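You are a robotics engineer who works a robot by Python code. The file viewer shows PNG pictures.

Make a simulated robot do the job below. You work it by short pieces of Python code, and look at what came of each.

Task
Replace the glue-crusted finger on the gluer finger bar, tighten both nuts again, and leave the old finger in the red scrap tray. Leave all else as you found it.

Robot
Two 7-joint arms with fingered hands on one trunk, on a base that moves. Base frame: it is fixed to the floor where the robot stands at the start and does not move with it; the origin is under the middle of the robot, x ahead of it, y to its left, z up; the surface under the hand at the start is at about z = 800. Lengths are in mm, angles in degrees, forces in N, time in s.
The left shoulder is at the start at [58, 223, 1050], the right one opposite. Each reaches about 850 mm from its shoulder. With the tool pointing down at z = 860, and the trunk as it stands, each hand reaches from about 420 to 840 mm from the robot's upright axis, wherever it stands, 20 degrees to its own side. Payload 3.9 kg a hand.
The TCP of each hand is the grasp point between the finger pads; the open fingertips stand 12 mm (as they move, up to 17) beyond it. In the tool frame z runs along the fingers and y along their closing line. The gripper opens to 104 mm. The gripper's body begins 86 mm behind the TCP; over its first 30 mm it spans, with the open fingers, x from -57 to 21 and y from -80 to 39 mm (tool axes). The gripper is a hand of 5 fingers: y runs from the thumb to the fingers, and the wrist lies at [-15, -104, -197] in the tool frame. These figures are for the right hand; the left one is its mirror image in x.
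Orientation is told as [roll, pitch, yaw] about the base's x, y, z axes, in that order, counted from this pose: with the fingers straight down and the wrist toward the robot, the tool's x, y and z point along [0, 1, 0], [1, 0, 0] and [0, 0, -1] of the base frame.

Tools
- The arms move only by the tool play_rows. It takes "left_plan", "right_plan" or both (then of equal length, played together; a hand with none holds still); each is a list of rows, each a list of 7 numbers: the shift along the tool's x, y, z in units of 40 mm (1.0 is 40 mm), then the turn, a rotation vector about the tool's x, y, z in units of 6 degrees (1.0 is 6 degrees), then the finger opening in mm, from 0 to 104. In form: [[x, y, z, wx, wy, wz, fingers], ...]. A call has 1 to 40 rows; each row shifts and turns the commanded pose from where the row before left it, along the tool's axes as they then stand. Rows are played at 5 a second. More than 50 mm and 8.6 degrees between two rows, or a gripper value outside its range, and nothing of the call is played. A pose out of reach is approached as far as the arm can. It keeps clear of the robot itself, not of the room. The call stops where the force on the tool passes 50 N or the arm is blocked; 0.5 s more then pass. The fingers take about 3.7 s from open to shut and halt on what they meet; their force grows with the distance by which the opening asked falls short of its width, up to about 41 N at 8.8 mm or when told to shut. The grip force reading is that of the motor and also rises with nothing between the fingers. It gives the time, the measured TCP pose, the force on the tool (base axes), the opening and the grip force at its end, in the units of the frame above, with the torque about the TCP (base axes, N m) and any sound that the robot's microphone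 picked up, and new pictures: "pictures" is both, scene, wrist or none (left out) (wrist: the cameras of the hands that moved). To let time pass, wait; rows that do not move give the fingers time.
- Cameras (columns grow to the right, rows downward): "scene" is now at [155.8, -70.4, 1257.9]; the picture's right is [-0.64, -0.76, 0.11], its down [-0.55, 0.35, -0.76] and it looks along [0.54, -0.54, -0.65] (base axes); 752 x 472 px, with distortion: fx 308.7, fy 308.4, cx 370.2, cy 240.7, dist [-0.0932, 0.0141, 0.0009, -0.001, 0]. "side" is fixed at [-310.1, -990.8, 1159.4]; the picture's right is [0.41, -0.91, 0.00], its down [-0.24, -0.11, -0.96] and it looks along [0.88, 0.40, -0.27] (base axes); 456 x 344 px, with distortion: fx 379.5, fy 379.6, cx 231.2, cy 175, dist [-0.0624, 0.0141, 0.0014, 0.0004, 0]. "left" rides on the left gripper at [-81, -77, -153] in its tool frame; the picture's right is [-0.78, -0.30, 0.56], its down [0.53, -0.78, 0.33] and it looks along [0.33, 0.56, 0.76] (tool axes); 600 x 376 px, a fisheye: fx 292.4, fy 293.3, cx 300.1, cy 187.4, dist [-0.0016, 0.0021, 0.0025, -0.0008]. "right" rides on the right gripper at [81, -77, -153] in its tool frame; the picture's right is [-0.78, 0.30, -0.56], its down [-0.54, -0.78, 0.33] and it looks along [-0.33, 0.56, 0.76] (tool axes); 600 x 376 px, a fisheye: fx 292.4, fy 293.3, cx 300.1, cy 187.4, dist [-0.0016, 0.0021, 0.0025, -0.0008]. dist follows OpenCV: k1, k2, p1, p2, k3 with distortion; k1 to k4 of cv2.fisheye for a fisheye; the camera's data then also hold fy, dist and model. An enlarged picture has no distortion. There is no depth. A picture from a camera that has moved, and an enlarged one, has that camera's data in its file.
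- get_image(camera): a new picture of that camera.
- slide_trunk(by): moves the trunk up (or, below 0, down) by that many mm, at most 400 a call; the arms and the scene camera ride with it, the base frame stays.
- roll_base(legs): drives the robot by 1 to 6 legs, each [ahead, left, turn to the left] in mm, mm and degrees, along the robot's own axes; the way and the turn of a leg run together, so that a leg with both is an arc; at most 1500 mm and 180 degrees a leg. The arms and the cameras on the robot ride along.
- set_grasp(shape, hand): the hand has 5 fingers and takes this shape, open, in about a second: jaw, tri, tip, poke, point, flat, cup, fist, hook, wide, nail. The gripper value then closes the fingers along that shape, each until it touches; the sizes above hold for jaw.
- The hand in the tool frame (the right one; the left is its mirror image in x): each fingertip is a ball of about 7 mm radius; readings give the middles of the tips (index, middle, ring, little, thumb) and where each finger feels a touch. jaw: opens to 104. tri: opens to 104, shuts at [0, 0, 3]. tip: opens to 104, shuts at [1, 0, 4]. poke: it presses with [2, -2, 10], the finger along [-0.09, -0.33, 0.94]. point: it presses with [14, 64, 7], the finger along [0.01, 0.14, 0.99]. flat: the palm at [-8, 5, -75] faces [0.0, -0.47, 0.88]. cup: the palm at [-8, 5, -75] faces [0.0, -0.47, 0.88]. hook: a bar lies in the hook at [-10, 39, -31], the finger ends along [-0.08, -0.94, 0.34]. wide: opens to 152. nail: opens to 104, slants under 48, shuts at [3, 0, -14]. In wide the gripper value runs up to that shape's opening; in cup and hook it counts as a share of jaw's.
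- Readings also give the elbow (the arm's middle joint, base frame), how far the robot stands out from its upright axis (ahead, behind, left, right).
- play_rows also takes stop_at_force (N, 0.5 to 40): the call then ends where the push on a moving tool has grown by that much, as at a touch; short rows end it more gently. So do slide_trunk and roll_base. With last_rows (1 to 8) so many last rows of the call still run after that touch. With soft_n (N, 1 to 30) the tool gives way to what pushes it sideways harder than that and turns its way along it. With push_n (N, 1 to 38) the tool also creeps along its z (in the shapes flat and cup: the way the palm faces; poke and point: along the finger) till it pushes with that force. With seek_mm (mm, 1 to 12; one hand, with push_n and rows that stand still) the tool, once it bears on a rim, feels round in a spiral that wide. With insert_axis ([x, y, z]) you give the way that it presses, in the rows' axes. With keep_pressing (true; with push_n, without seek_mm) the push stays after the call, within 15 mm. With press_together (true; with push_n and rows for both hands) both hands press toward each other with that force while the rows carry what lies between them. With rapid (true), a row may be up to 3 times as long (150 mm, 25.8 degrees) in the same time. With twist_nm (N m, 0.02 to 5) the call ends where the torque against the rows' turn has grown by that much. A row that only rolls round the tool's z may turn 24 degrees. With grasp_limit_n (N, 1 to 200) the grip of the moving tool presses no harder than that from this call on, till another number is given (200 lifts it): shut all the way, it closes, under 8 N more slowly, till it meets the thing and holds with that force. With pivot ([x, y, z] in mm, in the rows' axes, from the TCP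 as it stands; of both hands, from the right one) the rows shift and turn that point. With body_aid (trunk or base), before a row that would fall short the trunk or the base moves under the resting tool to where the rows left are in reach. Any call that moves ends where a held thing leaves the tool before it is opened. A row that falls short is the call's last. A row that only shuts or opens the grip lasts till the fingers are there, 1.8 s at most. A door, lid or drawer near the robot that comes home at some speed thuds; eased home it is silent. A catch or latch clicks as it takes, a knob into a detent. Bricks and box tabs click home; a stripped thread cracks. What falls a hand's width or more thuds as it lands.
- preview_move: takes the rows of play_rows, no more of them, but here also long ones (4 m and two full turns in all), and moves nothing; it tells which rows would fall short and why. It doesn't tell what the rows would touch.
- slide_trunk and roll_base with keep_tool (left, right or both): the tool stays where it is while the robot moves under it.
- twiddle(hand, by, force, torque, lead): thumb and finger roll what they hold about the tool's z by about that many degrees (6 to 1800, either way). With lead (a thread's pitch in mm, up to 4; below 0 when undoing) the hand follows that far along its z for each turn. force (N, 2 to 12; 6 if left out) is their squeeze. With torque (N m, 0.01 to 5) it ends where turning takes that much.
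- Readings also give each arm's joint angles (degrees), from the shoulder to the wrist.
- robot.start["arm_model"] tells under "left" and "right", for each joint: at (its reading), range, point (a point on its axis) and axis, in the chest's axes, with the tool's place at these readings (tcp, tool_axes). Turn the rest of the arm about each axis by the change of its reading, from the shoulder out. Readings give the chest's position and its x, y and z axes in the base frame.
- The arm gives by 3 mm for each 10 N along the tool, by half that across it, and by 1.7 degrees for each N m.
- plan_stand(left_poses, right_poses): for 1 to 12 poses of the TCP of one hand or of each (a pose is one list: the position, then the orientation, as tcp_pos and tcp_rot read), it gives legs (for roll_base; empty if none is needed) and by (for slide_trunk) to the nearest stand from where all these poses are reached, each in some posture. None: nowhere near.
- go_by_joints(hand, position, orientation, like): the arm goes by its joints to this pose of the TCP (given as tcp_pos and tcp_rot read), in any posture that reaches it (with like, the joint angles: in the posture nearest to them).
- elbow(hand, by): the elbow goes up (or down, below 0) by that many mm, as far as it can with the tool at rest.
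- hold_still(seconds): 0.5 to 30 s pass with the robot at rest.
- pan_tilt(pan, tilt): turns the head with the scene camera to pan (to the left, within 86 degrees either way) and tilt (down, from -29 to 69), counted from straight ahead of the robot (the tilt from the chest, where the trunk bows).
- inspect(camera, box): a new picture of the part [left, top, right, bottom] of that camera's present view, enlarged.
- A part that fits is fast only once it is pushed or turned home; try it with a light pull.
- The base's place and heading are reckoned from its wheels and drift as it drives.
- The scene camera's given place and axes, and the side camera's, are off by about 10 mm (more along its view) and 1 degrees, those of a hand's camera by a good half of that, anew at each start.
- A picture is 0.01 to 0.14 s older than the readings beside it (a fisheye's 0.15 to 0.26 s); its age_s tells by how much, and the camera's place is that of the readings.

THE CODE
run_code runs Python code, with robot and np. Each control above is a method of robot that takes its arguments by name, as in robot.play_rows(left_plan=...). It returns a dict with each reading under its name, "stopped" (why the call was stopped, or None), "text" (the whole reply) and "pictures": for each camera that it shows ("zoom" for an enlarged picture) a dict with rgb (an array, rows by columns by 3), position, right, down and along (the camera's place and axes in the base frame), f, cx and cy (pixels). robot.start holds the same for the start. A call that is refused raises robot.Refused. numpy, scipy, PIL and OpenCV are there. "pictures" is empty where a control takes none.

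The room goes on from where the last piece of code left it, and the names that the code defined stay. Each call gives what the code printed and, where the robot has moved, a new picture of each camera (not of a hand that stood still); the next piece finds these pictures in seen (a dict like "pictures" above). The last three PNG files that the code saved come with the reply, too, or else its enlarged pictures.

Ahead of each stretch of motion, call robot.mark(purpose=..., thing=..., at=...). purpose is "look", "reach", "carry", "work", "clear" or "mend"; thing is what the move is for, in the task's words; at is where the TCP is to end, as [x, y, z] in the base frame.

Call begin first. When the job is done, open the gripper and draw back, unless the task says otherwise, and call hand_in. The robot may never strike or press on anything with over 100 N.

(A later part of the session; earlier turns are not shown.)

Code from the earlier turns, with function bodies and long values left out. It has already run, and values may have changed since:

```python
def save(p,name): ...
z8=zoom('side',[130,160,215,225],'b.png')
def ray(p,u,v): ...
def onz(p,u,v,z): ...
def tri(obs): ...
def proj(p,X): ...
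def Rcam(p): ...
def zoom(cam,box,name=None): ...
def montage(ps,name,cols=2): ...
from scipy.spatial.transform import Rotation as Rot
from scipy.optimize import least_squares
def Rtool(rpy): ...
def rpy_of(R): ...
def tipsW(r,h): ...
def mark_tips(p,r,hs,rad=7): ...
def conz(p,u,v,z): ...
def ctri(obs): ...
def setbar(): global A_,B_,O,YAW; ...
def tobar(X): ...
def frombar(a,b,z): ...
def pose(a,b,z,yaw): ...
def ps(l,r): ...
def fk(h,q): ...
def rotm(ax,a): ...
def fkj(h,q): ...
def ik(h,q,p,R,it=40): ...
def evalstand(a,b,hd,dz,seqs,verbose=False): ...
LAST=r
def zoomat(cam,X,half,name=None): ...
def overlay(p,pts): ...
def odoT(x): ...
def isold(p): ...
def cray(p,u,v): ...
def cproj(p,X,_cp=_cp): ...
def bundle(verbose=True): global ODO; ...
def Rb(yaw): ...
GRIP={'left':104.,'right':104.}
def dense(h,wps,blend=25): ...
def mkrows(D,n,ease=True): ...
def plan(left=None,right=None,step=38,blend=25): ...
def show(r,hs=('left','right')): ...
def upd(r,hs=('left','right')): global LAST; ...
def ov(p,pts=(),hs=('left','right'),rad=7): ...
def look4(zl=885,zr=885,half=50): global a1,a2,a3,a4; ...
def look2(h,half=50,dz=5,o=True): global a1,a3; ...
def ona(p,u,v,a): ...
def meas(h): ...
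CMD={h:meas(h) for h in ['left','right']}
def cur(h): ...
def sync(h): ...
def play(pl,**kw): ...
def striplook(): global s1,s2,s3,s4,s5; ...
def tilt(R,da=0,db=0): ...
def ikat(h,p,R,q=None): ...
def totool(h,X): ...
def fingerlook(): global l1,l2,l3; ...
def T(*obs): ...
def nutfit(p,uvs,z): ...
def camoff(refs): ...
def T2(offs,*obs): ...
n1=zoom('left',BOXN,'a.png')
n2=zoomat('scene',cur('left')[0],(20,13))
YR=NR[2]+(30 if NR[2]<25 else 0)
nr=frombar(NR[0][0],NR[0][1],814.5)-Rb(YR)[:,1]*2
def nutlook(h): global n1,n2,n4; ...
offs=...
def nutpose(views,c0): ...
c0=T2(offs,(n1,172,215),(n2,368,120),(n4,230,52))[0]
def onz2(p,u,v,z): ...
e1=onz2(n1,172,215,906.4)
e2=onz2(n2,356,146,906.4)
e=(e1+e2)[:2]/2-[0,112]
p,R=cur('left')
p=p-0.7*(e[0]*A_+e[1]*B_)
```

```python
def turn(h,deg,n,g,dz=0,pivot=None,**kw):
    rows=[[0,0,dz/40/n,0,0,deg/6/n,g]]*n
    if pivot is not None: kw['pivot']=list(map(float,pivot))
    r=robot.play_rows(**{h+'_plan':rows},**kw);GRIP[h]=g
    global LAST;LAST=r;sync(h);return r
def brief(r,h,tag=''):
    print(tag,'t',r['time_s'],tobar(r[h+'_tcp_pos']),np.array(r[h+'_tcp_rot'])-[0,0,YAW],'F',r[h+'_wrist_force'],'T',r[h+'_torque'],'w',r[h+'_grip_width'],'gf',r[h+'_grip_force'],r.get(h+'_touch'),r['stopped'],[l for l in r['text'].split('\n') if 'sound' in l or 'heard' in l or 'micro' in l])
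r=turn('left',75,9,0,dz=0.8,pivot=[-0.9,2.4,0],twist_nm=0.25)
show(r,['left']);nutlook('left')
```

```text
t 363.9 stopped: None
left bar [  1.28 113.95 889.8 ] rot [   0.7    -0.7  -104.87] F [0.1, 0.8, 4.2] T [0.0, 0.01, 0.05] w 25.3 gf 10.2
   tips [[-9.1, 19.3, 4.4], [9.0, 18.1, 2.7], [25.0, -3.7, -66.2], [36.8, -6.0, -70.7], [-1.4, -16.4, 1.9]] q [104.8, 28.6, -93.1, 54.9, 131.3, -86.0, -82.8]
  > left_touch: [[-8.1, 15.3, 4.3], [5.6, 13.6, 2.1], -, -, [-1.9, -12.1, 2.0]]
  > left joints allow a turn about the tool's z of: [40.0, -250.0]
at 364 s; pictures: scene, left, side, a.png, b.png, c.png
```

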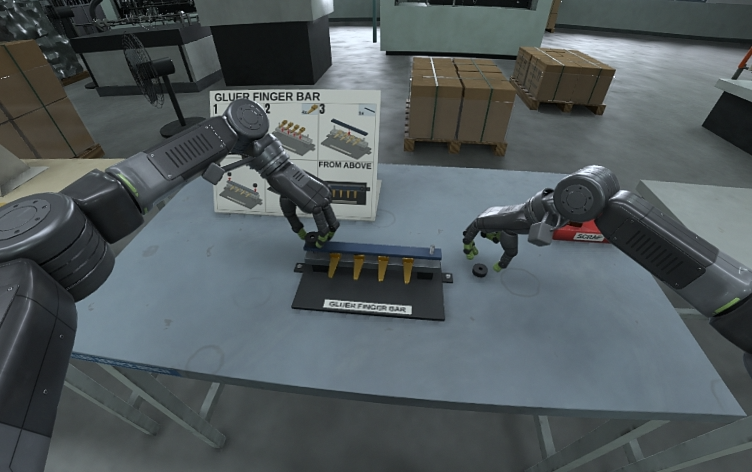

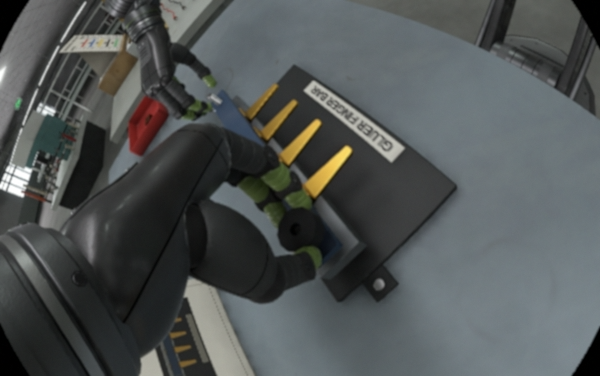

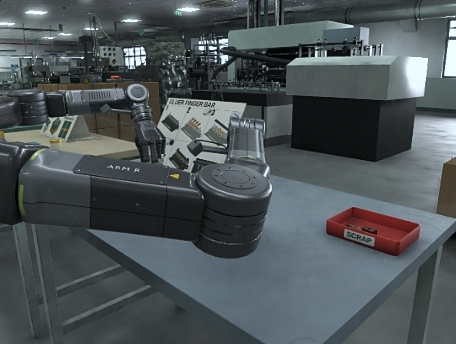

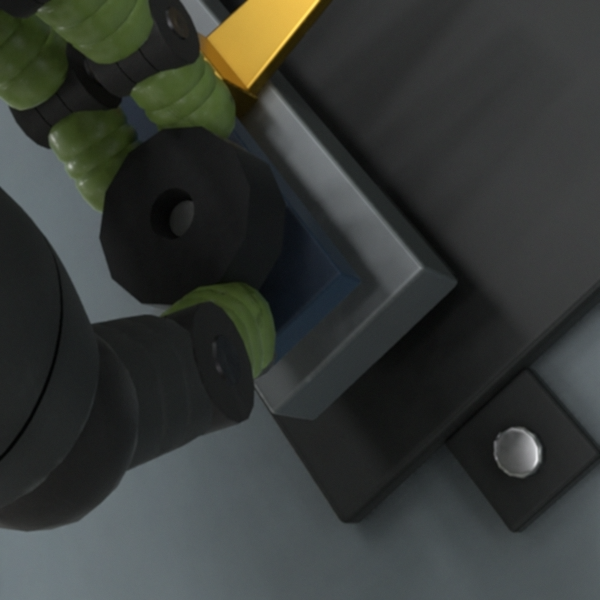

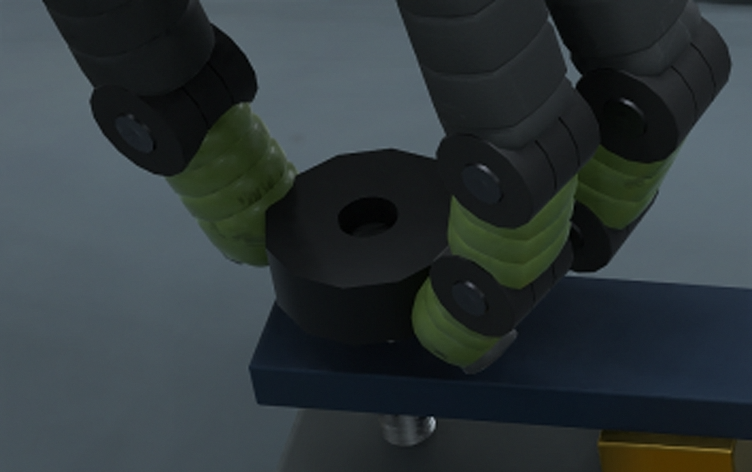

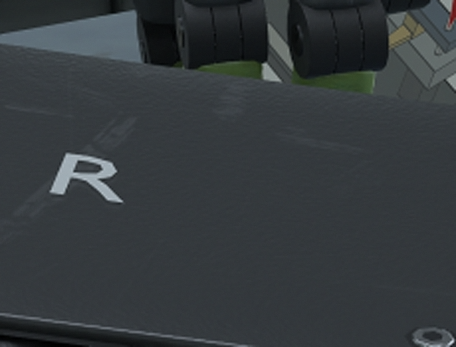

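```python
def stroke(h,deg=180,n=8,dz=0.62,twist=0.2,limit=10,piv=(0,1.5,0),first=None):
    global LAST
    k=h+'_plan'
    rows=(first or [[0,0,0,0,0,0,36]])+[[0,0,0,0,0,-deg/6/n,36]]*n+[[0,0,0,0,0,0,0]]
    r=robot.play_rows(**{k:rows},grasp_limit_n=limit);LAST=r;brief(r,h,'back')
    assert r['stopped'] is None and 20<r[h+'_grip_width']<30
    r=robot.play_rows(**{k:[[0,0,dz/40,0,0,0,0]]+[[0,0,0,0,0,deg/6/n,0]]*n},twist_nm=twist);LAST=r;sync(h);GRIP[h]=0;brief(r,h,'turn')
    return r
p,R=meas('left');R2=Rb(-105)
row=[*map(float,R.T@(frombar(0,112,p[2]+0.8)-p)/40),*map(float,np.degrees(Rot.from_matrix(R.T@R2).as_rotvec())/6),36]
print(row)
r=stroke('left',first=[[0,0,0,0,0,0,36],row])
for i in range(2):
    if r['stopped']: break
    r=stroke('left')
nutlook('left')
```

```text
[-0.018093522730021884, 0.05545398770368211, -0.01954646808151174, 0.1165344524627233, -0.116795884133636, 0.022110883048289297, 36]
back t 369.7 [ -0.74 113.06 887.  ] [ 0.2  -0.1  74.93] F [0.5, 1.8, 0.2] T [-0.01, 0.0, 0.01] w 23.1 gf 7.4 [[-7.6, 12.4, 4.2], [6.2, 12.4, 4.2], None, None, [-0.5, -14.4, 3.0]] None []
turn t 372.3 [ -1.15 111.62 886.2 ] [  -0.2     0.   -105.27] F [1.1, -3.0, 0.2] T [-0.02, 0.02, 0.05] w 23.0 gf 7.2 [[-7.7, 12.6, 4.2], [6.8, 12.0, 3.7], None, None, [-0.9, -15.8, 3.6]] None []
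back t 376.8 [  0.1  111.99 888.3 ] [ 0.2  -0.3  75.03] F [1.1, 0.8, -0.2] T [0.01, -0.02, 0.01] w 21.0 gf 7.6 [[-6.5, 13.6, 4.4], [4.7, 13.7, 4.1], None, None, [-0.7, -13.8, 2.8]] None []
turn t 379.3 [ -0.03 112.05 886.2 ] [   0.4     0.1  -105.07] F [-2.8, 1.4, 0.7] T [-0.01, 0.05, 0.05] w 22.1 gf 10.1 [[-7.3, 14.0, 3.7], [6.5, 13.2, 4.3], None, None, [-0.5, -14.3, 2.9]] None []
back t 383.9 [  0.02 111.64 886.  ] [ 0.3  -0.2  74.83] F [-0.4, 0.2, 0.1] T [0.0, 0.02, 0.04] w 23.4 gf 7.7 [[-5.5, 13.3, 5.0], [5.6, 14.8, 4.1], None, None, [-0.8, -14.3, 2.6]] None []
turn t 386.4 [ -0.12 110.62 885.9 ] [   0.      0.   -105.27] F [-2.1, 0.2, 0.2] T [0.0, 0.01, 0.02] w 21.8 gf 10.1 [[-5.8, 15.0, 3.3], [4.7, 15.0, 4.2], None, None, [-1.0, -13.0, 2.7]] None []
at 386 s; pictures: scene, left, side, a.png, b.png, c.png
```

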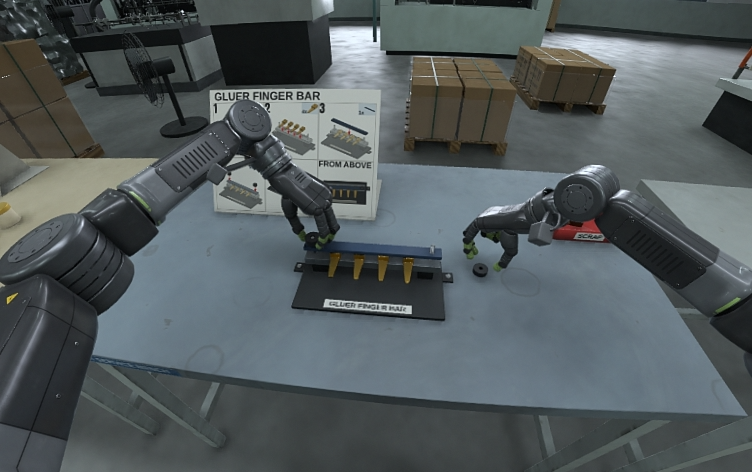

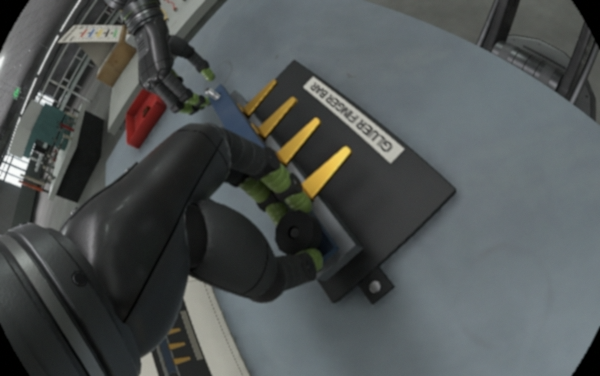

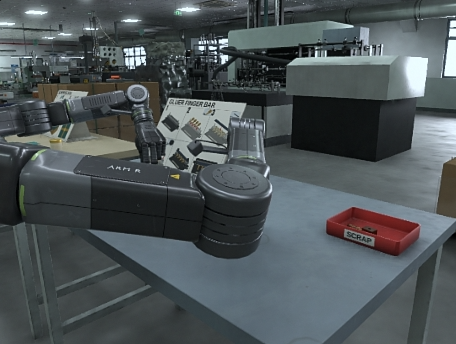

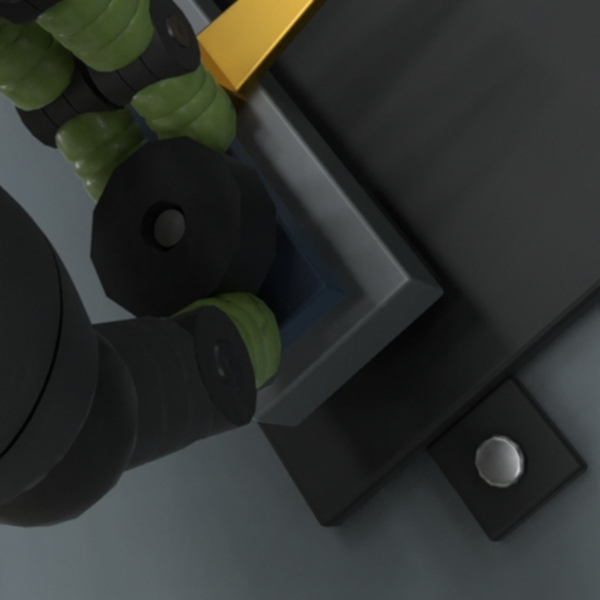

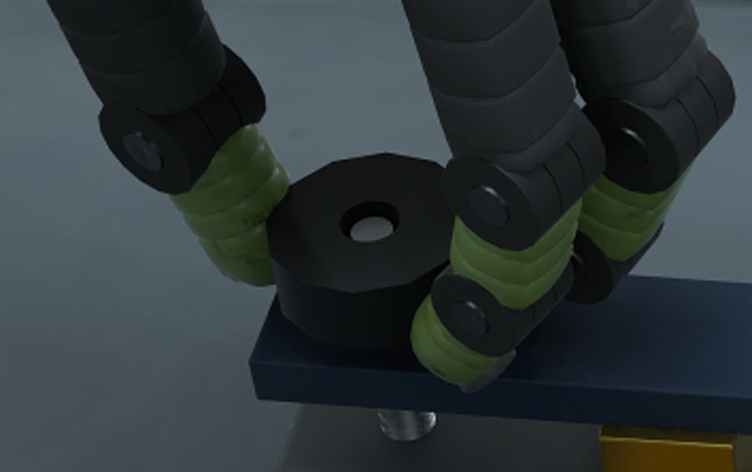

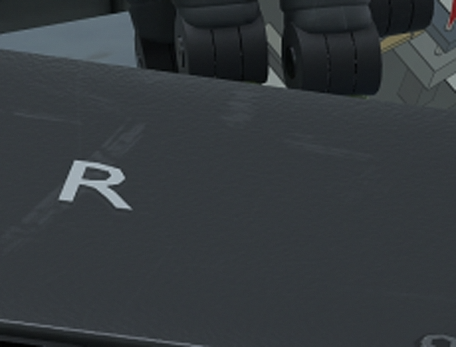

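```python
def stroke(h,deg=180,n=8,dz=0,twist=0.18,limit=10,first=None):
    global LAST
    k=h+'_plan'
    rows=(first or [[0,0,0,0,0,0,36]])+[[0,0,0,0,0,-deg/6/n,36]]*n+[[0,0,0,0,0,0,0]]
    r=robot.play_rows(**{k:rows},grasp_limit_n=limit);LAST=r;brief(r,h,'back')
    assert r['stopped'] is None and 18<r[h+'_grip_width']<30
    r=robot.play_rows(**{k:([[0,0,dz/40,0,0,0,0]] if dz else [])+[[0,0,0,0,0,deg/6/n,0]]*n},twist_nm=twist);LAST=r;sync(h);GRIP[h]=0;brief(r,h,'turn')
    return r
for i in range(6):
    r=stroke('left')
    if r['stopped'] or r['left_torque'][2]>0.12: break
show(r,['left'])
nutlook('left')
```

```text
back t 391.9 [  1.08 112.8  886.1 ] [ 0.1  -0.3  74.93] F [-2.5, -1.7, 1.1] T [0.0, 0.04, -0.03] w 19.9 gf 9.3 [[-5.1, 12.4, 3.1], [6.0, 13.4, 3.9], None, None, [-0.1, -14.2, 3.1]] None []
turn t 394.2 [ -1.09 114.53 884.9 ] [  -0.3    -0.1  -104.97] F [-5.0, -1.3, 1.5] T [-0.06, 0.02, 0.02] w 20.5 gf 9.9 [[-6.0, 13.6, 4.0], [6.9, 15.3, 4.9], None, None, [-0.1, -12.1, 2.5]] None []
back t 399.7 [ -0.14 113.72 886.9 ] [ 0.3  -0.5  75.03] F [0.0, -0.2, -0.2] T [-0.01, 0.02, 0.0] w 23.1 gf 7.8 [[-4.8, 11.8, 4.6], [5.4, 12.9, 3.6], None, None, [-0.4, -14.0, 3.2]] None []
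turn t 402.0 [  0.86 111.96 886.  ] [   0.3     0.3  -105.17] F [-3.9, -2.7, -0.4] T [-0.08, 0.04, 0.04] w 21.3 gf 10.6 [[-6.1, 13.9, 3.1], [5.0, 13.5, 4.1], None, None, [-0.7, -13.3, 3.0]] None []
back t 407.1 [ -0.69 115.44 886.2 ] [ 0.1  -0.4  74.73] F [1.4, 0.5, 0.1] T [-0.02, -0.02, -0.01] w 22.1 gf 6.7 [[-5.3, 12.4, 3.5], [6.0, 12.0, 3.8], None, None, [-0.2, -16.0, 4.0]] None []
turn t 409.4 [ -1.67 112.7  885.3 ] [   0.1     0.2  -105.17] F [-5.0, -1.4, -0.6] T [-0.04, 0.01, 0.03] w 21.2 gf 10.2 [[-5.6, 13.1, 3.3], [6.9, 13.1, 4.0], None, None, [0.1, -13.4, 3.1]] None []
back t 414.9 [ -0.53 113.35 886.2 ] [ 0.2  -0.4  74.93] F [1.4, 0.9, 0.5] T [-0.02, -0.02, 0.01] w 18.8 gf 7.4 [[-6.2, 12.2, 4.6], [6.2, 12.7, 4.2], None, None, [-0.5, -15.0, 2.6]] None []
turn t 417.2 [ -0.7  112.11 885.4 ] [   0.1    -0.2  -105.37] F [-3.7, -0.4, -0.1] T [-0.06, 0.04, 0.05] w 21.0 gf 10.6 [[-7.2, 12.1, 4.1], [7.6, 13.0, 4.1], None, None, [-0.8, -14.3, 3.0]] None []
back t 422.1 [  0.48 114.07 885.2 ] [ 0.2  -0.3  74.93] F [2.1, 0.8, -0.2] T [0.01, 0.01, -0.04] w 21.0 gf 6.9 [[-6.7, 11.3, 4.1], [7.5, 11.4, 3.9], None, None, [-0.1, -14.7, 3.5]] None []
turn t 424.4 [ -0.95 111.37 884.4 ] [   0.2     0.1  -105.27] F [-3.4, -1.8, 0.0] T [-0.01, 0.02, 0.04] w 19.6 gf 10.6 [[-7.1, 10.9, 3.7], [8.4, 11.9, 3.9], None, None, [-0.5, -15.4, 3.9]] None []
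back t 429.2 [  2.13 112.02 885.9 ] [ 0.1  -0.1  74.83] F [1.3, -0.7, -0.8] T [-0.04, 0.02, -0.01] w 22.4 gf 7.5 [[-5.2, 12.0, 3.7], [7.4, 11.0, 4.2], None, None, [1.0, -14.8, 2.3]] None []
turn t 431.5 [ -1.08 112.28 885.  ] [  -0.2    -0.1  -105.17] F [-4.9, -0.2, -0.3] T [-0.01, 0.04, 0.05] w 21.1 gf 10.1 [[-7.0, 12.8, 3.7], [7.1, 13.3, 3.8], None, None, [0.6, -14.2, 2.5]] None []
t 431.5 stopped: None
left bar [ -1.08 112.28 885.  ] rot [  -0.2    -0.1  -105.17] F [-4.9, -0.2, -0.3] T [-0.01, 0.04, 0.05] w 21.1 gf 10.1
   tips [[-9.3, 15.7, 3.9], [8.9, 16.9, 4.8], [25.3, -4.4, -66.1], [36.4, -4.6, -70.8], [-0.9, -19.0, 2.9]] q [97.3, 27.8, -76.5, 55.3, 117.7, -92.1, -78.1]
  > left_touch: [[-7.0, 12.8, 3.7], [7.1, 13.3, 3.8], -, -, [0.6, -14.2, 2.5]]
  > left joints allow a turn about the tool's z of: [30.0, -240.0]
at 432 s; pictures: scene, side, a.png, b.png, c.png
```

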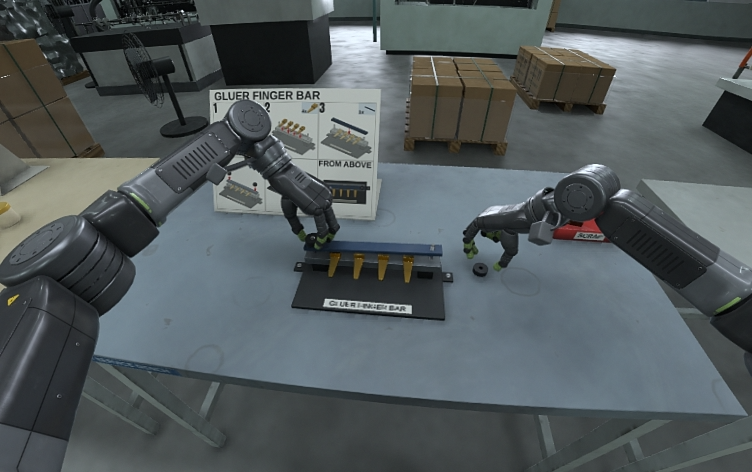

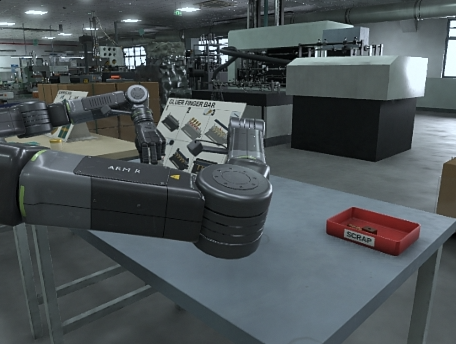

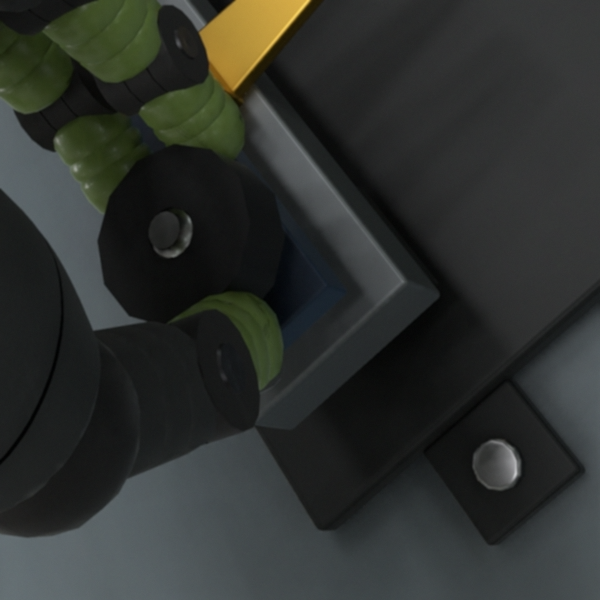

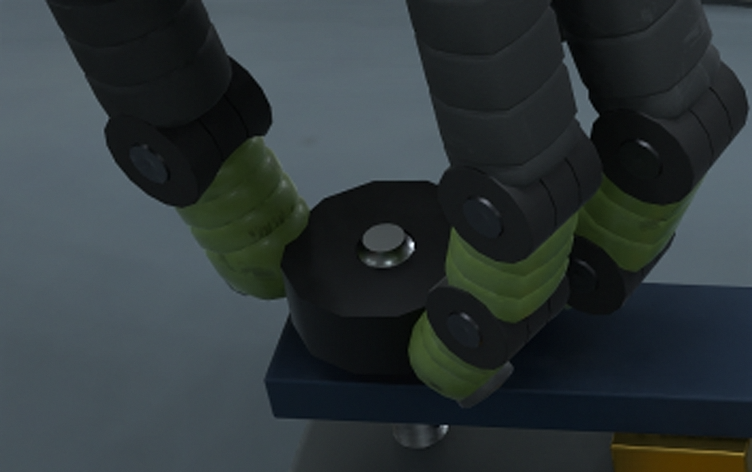

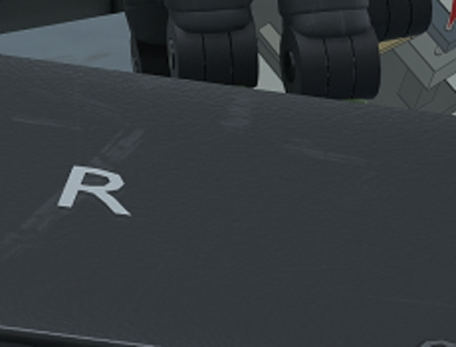

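```python
m1=zoomat('scene',frombar(0,-105,875),(24,15),'a.png');m2=zoomat('right',frombar(0,-112,875),45,'b.png');m3=zoomat('scene',frombar(-10,0,865),(80,50),'c.png')
print(cproj(m1,frombar(-12,-130,871.5)),cproj(m1,frombar(0,-112,888.6)))
```

```text
[562.88 321.5 ] [442.8  164.08]
at 432 s; pictures: a.png, b.png, c.png
```

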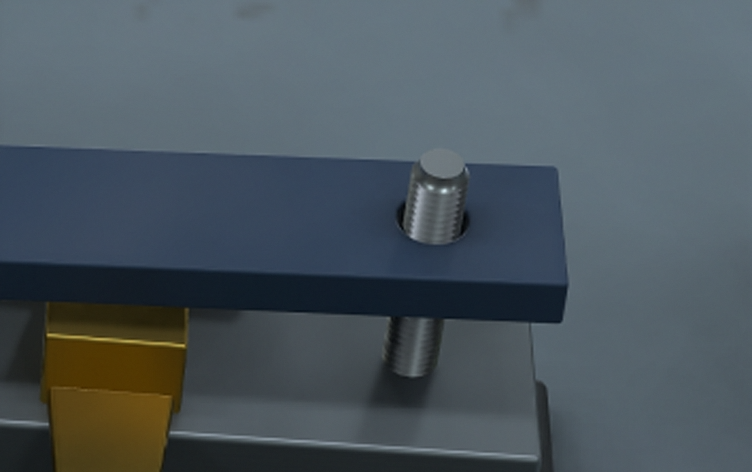

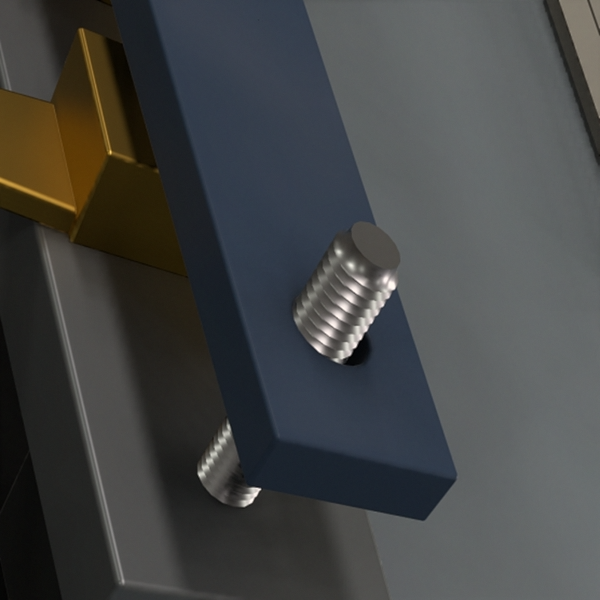

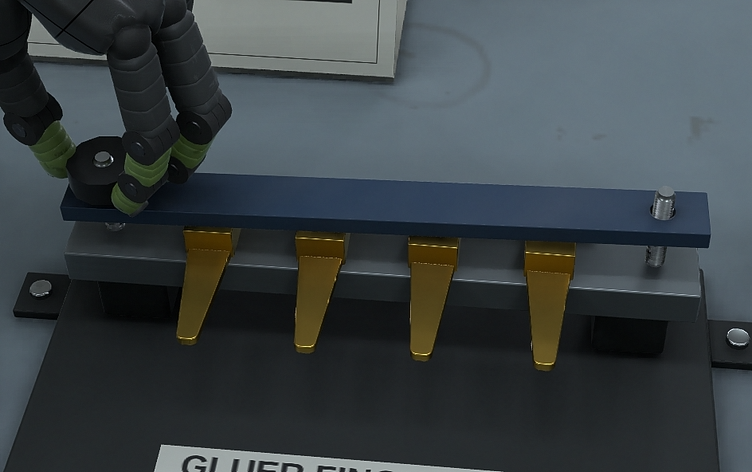

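```python
print('lift',ona(m1,568,285,-12.5))
robot.mark(purpose='mend',thing='left nut',at=list(map(float,frombar(0,112,886))))
r=turn('left',-180,9,0);brief(r,'left')
m1=zoomat('scene',frombar(0,-105,875),(24,15),'a.png');m2=zoomat('right',frombar(0,-112,875),45,'b.png')
print(cproj(m1,frombar(-12.5,-130,871.5)),cproj(m1,frombar(0,-112,888.6)))
```

```text
lift [ -12.5  -129.58  879.11]
 t 433.8 [  0.81 113.77 885.6 ] [-0.1  -0.3  75.33] F [1.7, -3.6, 0.3] T [-0.01, 0.02, -0.03] w 21.0 gf 9.8 [[-6.3, 11.5, 3.2], [7.8, 12.3, 4.1], None, None, [1.4, -15.7, 3.1]] None []
[557.51 332.18] [437.09 172.3 ]
at 434 s; pictures: scene, left, side, a.png, b.png
```

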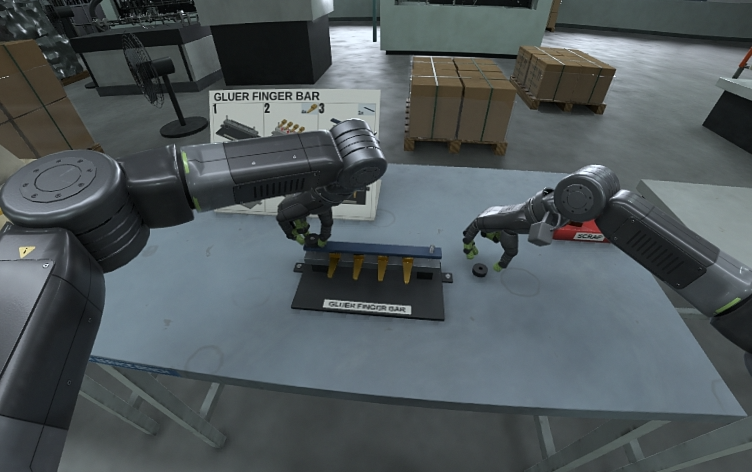

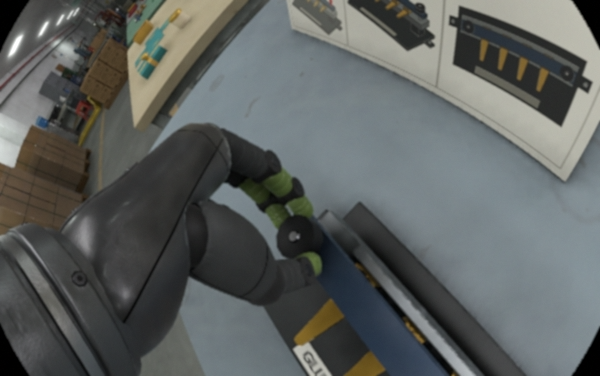

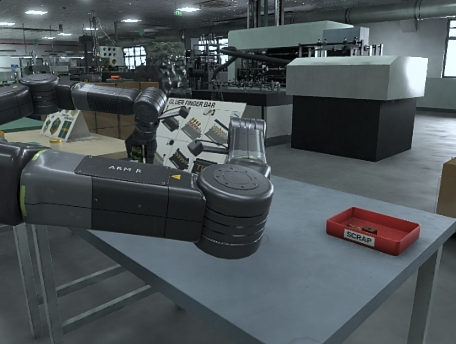

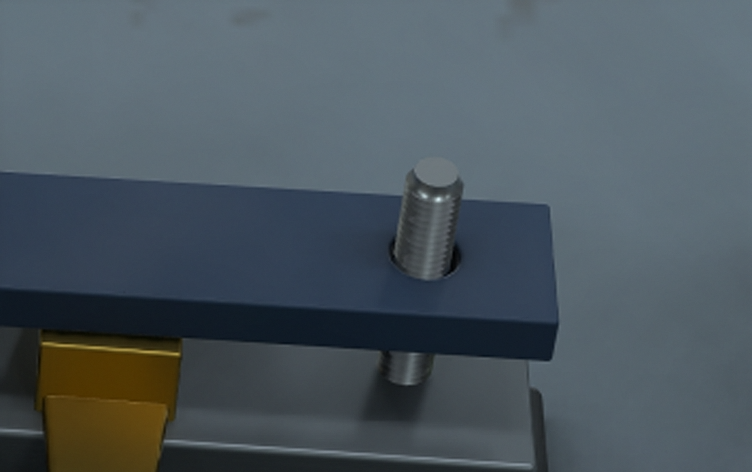

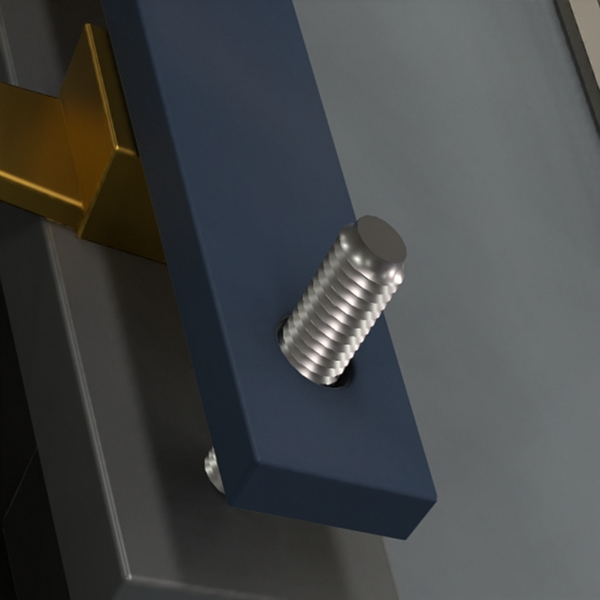

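```python
r=robot.play_rows(left_plan=[[0,0,0,0,0,0,36]]+[[0,0,0,0,0,180/6/8,36]]*8+[[0,0,0,0,0,0,0]],grasp_limit_n=10);LAST=r;brief(r,'left')
assert r['stopped'] is None
r=turn('left',-75,5,0);brief(r,'left')
m1=zoomat('scene',frombar(0,-105,875),(24,15),'a.png');m2=zoomat('right',frombar(0,-112,875),45,'b.png');m3=zoomat('right',frombar(19,-218,812),45,'c.png')
print(cproj(m1,frombar(-12.5,-130,871.5)),cproj(m1,frombar(0,-112,888.6)));show(LAST,['right'])
```

```text
t 439.4 [ -0.73 112.21 885.7 ] [   0.1     0.4  -105.17] F [-1.1, 0.2, -0.1] T [-0.01, 0.0, -0.02] w 22.1 gf 8.8 [[-5.0, 14.1, 3.8], [8.3, 13.7, 4.8], None, None, [0.4, -12.8, 3.3]] None []
 t 440.9 [ -0.7  112.11 885.9 ] [ -0.1    0.   -30.17] F [-3.9, -0.9, 0.7] T [-0.05, 0.03, -0.04] w 21.0 gf 10.4 [[-5.4, 13.4, 3.5], [6.6, 13.2, 4.2], None, None, [-0.5, -13.8, 2.4]] None []
[557.49 322.85] [437.56 163.54]
t 440.9 stopped: None
right bar [  19.96 -220.71  841.7 ] rot [ 0.1   0.1  51.53] F [0.0, 0.2, -0.5] T [-0.02, 0.0, -0.01] w 39.7 gf 0.1
   tips [[9.2, 27.1, 3.5], [-8.8, 27.0, 4.0], [-25.2, -6.8, -56.2], [-36.2, -8.2, -61.6], [0.4, -26.3, 2.8]] q [84.5, 46.9, -69.1, 89.4, 85.3, -62.8, -9.6]
  > left_touch: [[-5.4, 13.4, 3.5], [6.6, 13.2, 4.2], -, -, [-0.5, -13.8, 2.4]]
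  > left joints allow a turn about the tool's z of: [110.0, -170.0]
at 441 s; pictures: scene, left, side, a.png, b.png, c.png
```

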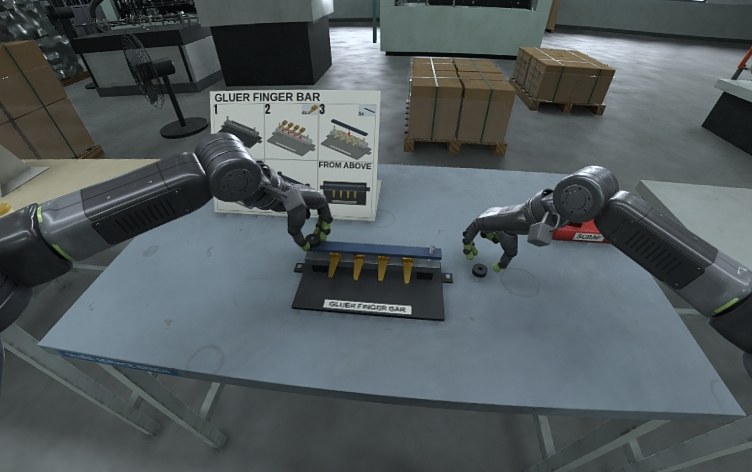

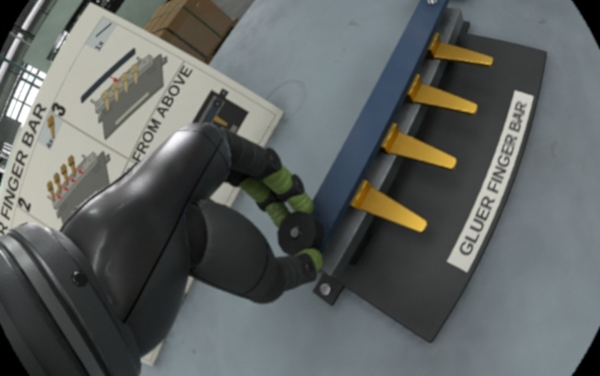

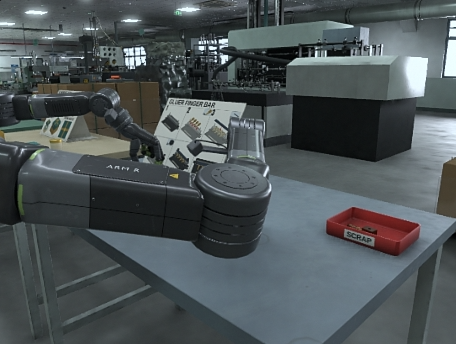

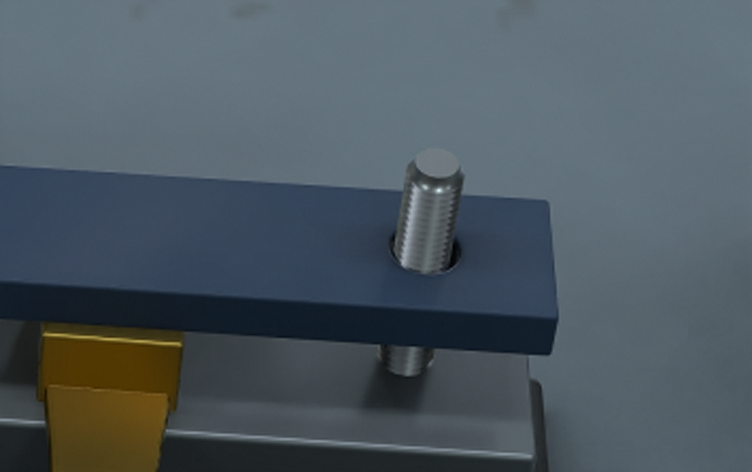

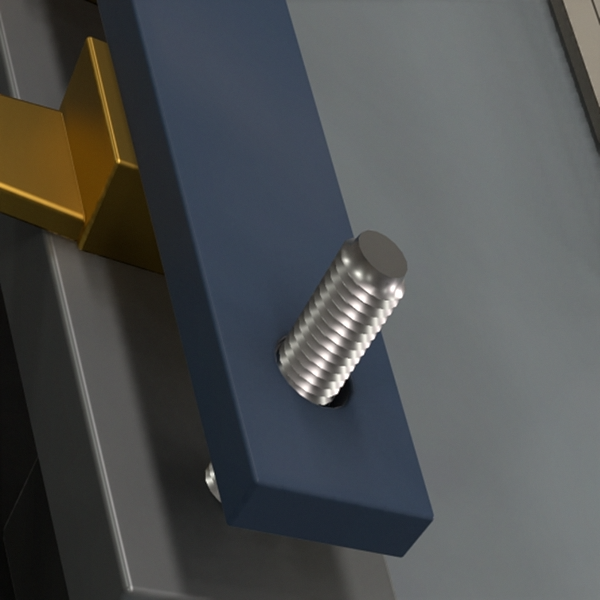

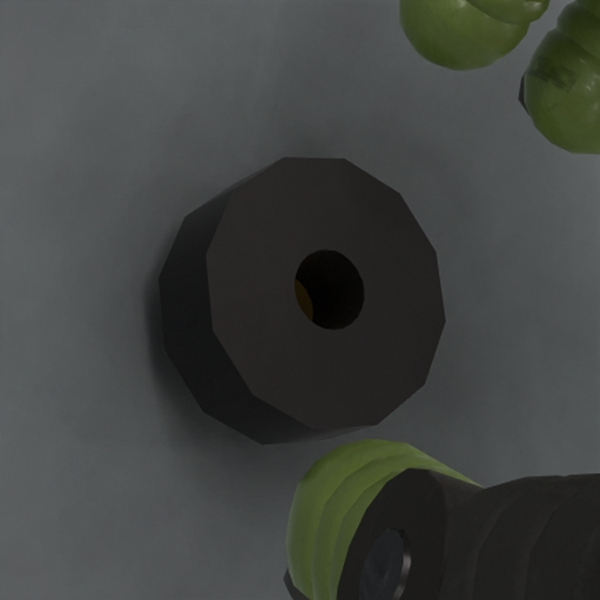

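```python
nn=tobar(conz(m3,329,289,815.5));print(nn)
robot.mark(purpose='reach',thing='right nut',at=list(map(float,nr)))
p0=cur('right')[0];pm=meas('right')[0];CMD['right']=((p0+pm)/2,CMD['right'][1])
nr=frombar(nn[0],nn[1],814.3)-Rb(YR)[:,1]*1.5
pl=plan(right=[(nr,Rb(YR),37)],step=9)
pl['left_plan']=[[0,0,0,0,0,0,36]]*len(pl['right_plan'])
r=play(pl)
look2('right')
```

```text
[  19.23 -218.84  815.5 ]
t 443.4 stopped: None
right bar [  19.62 -219.56  814.9 ] rot [ 0.1   0.1  51.53] F [-0.6, -0.1, 0.8] T [-0.04, 0.01, -0.03] w 38.2 gf 0.0
   tips [[9.1, 26.1, 3.7], [-8.5, 27.2, 3.6], [-25.2, -6.8, -56.2], [-36.2, -8.2, -61.6], [0.4, -26.3, 2.8]] q [81.6, 47.0, -69.6, 89.5, 83.8, -60.2, -10.1]
left bar [ -0.34 112.03 885.6 ] rot [ -0.1    0.   -30.27] F [-0.2, -0.7, 0.9] T [-0.01, -0.02, 0.01] w 35.5 gf 0.2
   tips [[-9.4, 24.3, 4.3], [8.3, 24.8, 3.8], [25.1, -6.5, -55.0], [35.6, -7.8, -61.9], [0.2, -25.8, 3.2]] q [104.0, 44.9, -89.9, 96.1, 80.8, -57.6, 21.2]
  > left joints allow a turn about the tool's z of: [110.0, -170.0]
  > right joints allow a turn about the tool's z of: [200.0, -100.0]
   cmd right [  18.3  -220.01  814.3 ] [ 0.    0.   51.49]
   cmd left [ -0.7  112.11 885.9 ] [ -0.1    0.   -30.17]
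at 443 s; pictures: scene, right, left, side, a.png, b.png
```

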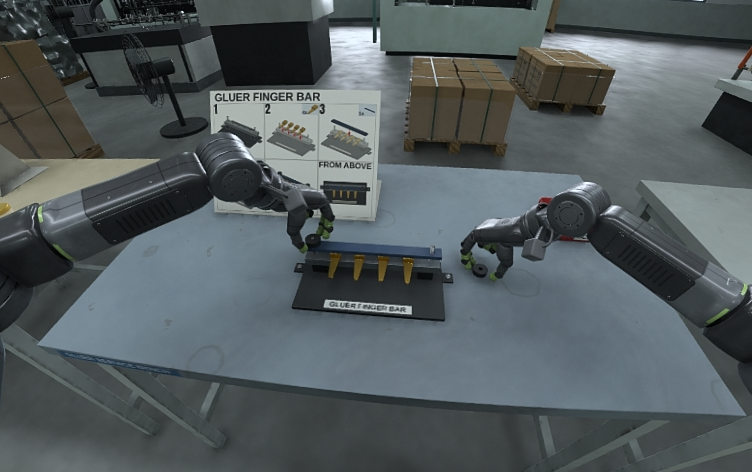

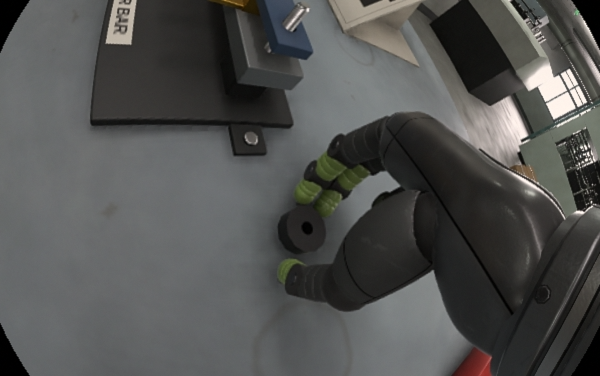

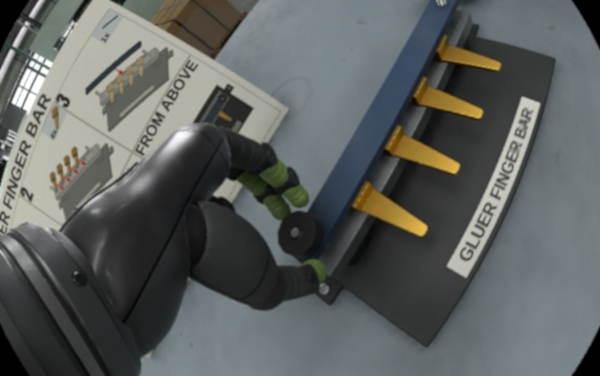

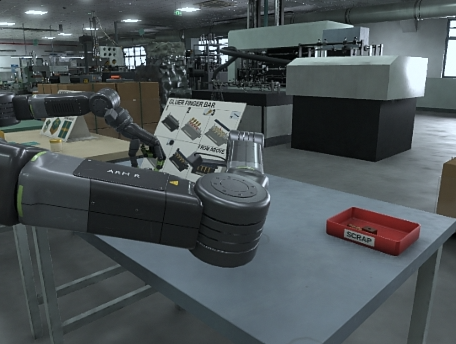

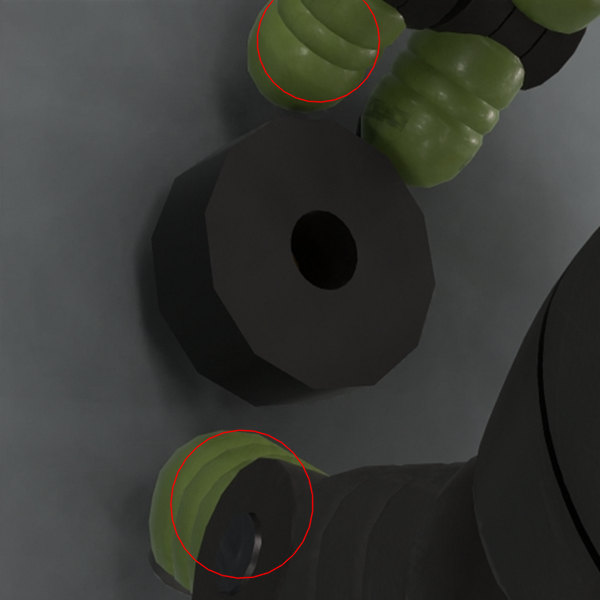

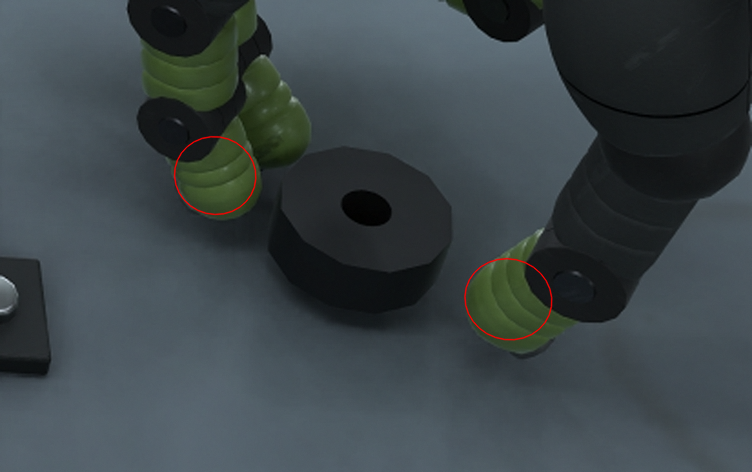

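```python
r=play({'right_plan':[[0,0,0,0,0,0,0]]},grasp_limit_n=10)
assert 19<r['right_grip_width']<28
n0=zoom('right',[210,175,350,315]);N0=meas('right')
robot.mark(purpose='carry',thing='right nut',at=list(map(float,frombar(0,-112,892))))
RR=Rb(90);off=RR@np.array([0.7,1.5,0])
pl=plan(right=[(cur('right')[0]+[0,0,70],None,0),(frombar(12,-175,918),Rb(75),0),(frombar(0,-112,918)-off,RR,0),(frombar(0,-112,907)-off,RR,0)],step=25,blend=18)
t=robot.preview_move(**pl)['text'];print(t);assert 'every row' in t
r=play(pl)
nutlook('right');montage([n0,n1],'a.png')
```

```text
t 444.9 stopped: None
right bar [  19.62 -219.56  814.9 ] rot [ 0.1   0.1  51.53] F [-0.3, 0.3, 0.1] T [0.0, 0.0, 0.03] w 23.4 gf 7.1
   tips [[8.9, 17.7, 4.3], [-8.0, 17.7, 3.8], [-24.9, -7.4, -61.1], [-36.4, -8.1, -66.4], [0.8, -19.6, 2.5]] q [81.6, 47.0, -69.6, 89.5, 83.8, -60.2, -10.1]
  > left_mean force: [-0.26, 0.08, 0.08]
  > right_mean force: [0.05, 0.04, 0.17]
  > right_touch: [[6.3, 13.0, 3.9], [-5.7, 12.8, 3.3], -, -, [0.3, -14.8, 2.5]]
  > right joints allow a turn about the tool's z of: [200.0, -100.0]
   cmd right [  18.3  -220.01  814.3 ] [ 0.    0.   51.49]
every row is in reach
right fingertips at the last pose, as now bent (base frame): [[483.0, -522.0, 904.0], [499.0, -529.0, 904.0], [506.0, -558.0, 969.0], [516.0, -563.0, 974.0], [478.0, -561.0, 905.0]]
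t 448.7 stopped: None
right bar [   3.04 -113.94  908.3 ] rot [ 0.1  -0.3  90.33] F [-0.3, 0.4, 0.2] T [0.0, 0.03, 0.01] w 23.5 gf 6.8
   tips [[8.9, 17.7, 4.3], [-8.0, 17.7, 3.8], [-24.8, -4.4, -65.0], [-37.5, -5.5, -71.2], [0.8, -19.6, 2.5]] q [91.6, 27.5, -64.2, 72.1, 102.2, -81.6, -44.2]
  > right_touch: [[6.0, 14.5, 3.9], [-6.8, 11.6, 4.1], -, -, [0.2, -15.5, 3.2]]
  > right joints allow a turn about the tool's z of: [210.0, -50.0]
   cmd right [   0.7 -113.5  907. ] [ 0.  0. 90.]
at 449 s; pictures: scene, right, side, b.png, c.png, a.png
```

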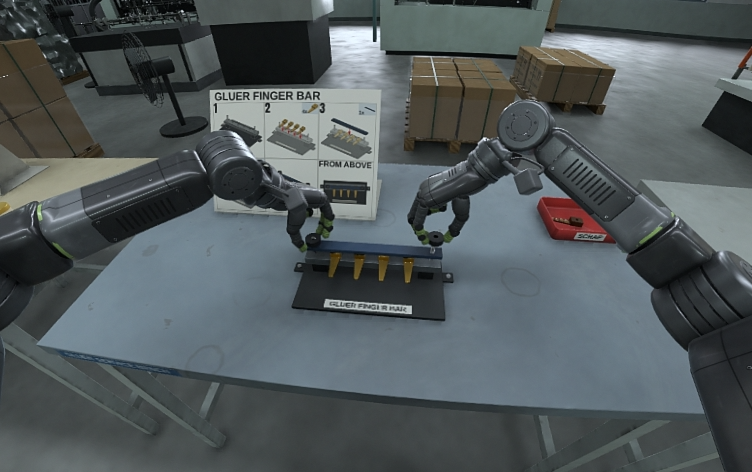

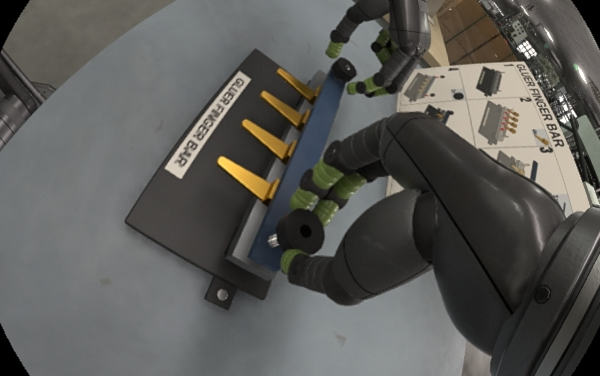

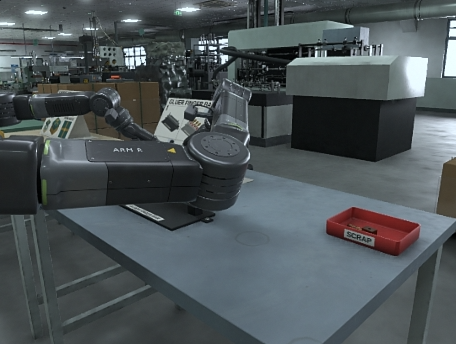

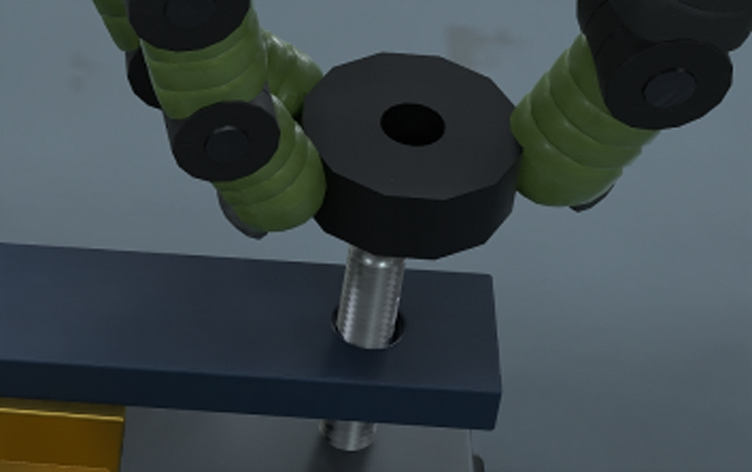

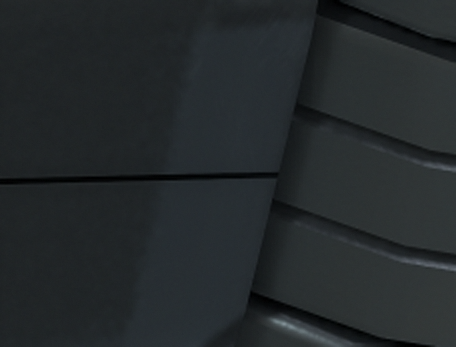

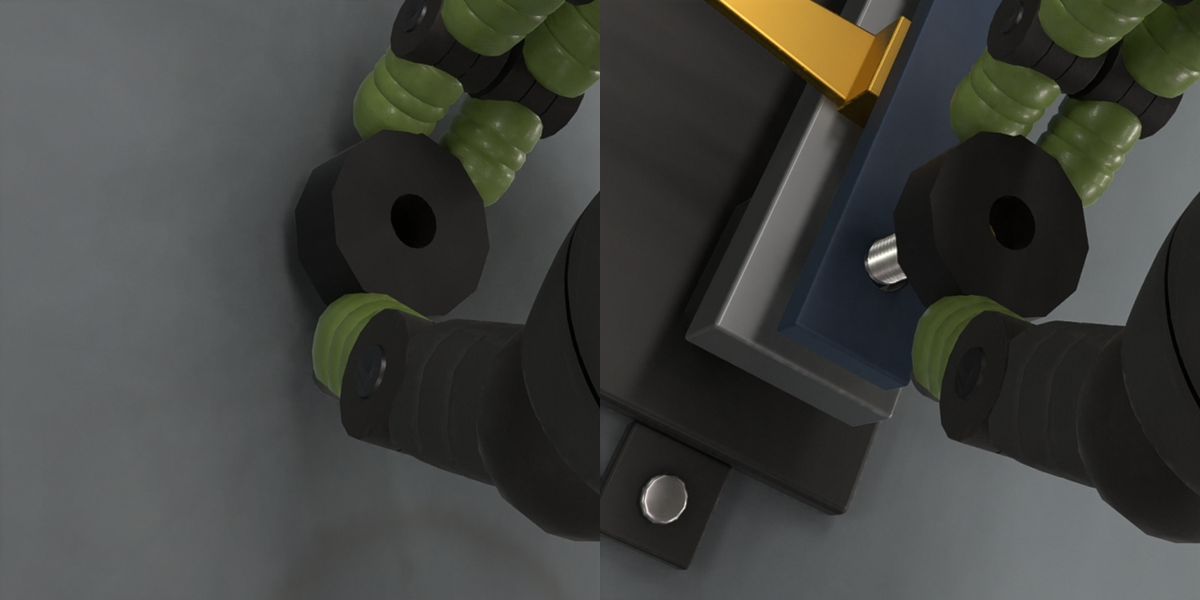

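```python
offs={'right':camoff([(n1,118,325,(-17.4,-129.6,849.4)),(n1,64,498,(0,-152,807.5))]),'scene':camoff([(n2,347,433,(0,-112,849.4))])}
print(offs,T2(offs,(n1,412,222),(n2,413,124)))
e1=onz2(n1,412,222,908.9);e2=onz2(n2,413,124,908.9);print(e1,e2)
NTR=N0[1].T@(conz(n0,413,221,815.5)-N0[0]);print(NTR)
e=(e1+e2)[:2]/2-[0,-112];assert np.linalg.norm(e)<5
p,R=cur('right')
r=play(plan(right=[(p-0.9*(e[0]*A_+e[1]*B_)-[0,0,2.5],R,0)],step=2))
nutlook('right')
```

```text
{'right': array([ 0.04,  2.32, -0.08]), 'scene': array([-0.05,  0.2 , -0.14])} (array([   0.86, -113.58,  909.21]), [0.3, 0.3])
[   1.34 -113.13  908.9 ] [   0.78 -113.76  908.9 ]
[ 2.48 -1.17 -0.59]
t 449.5 stopped: None
right bar [  -0.17 -112.28  905.8 ] rot [ 0.   -0.3  90.33] F [0.4, -0.4, -0.2] T [0.02, -0.01, 0.03] w 23.5 gf 7.0
   tips [[8.9, 17.7, 4.3], [-8.0, 17.7, 3.8], [-24.8, -4.4, -65.0], [-37.5, -5.5, -71.2], [0.8, -19.6, 2.5]] q [91.9, 27.9, -65.6, 72.8, 102.9, -80.5, -44.0]
  > right_touch: [[5.3, 13.6, 4.2], [-6.7, 11.6, 4.3], -, -, [-0.5, -15.1, 3.0]]
  > right joints allow a turn about the tool's z of: [210.0, -60.0]
   cmd right [  -0.25 -112.2   904.5 ] [ 0.  0. 90.]
at 450 s; pictures: scene, side, a.png, b.png, c.png
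```

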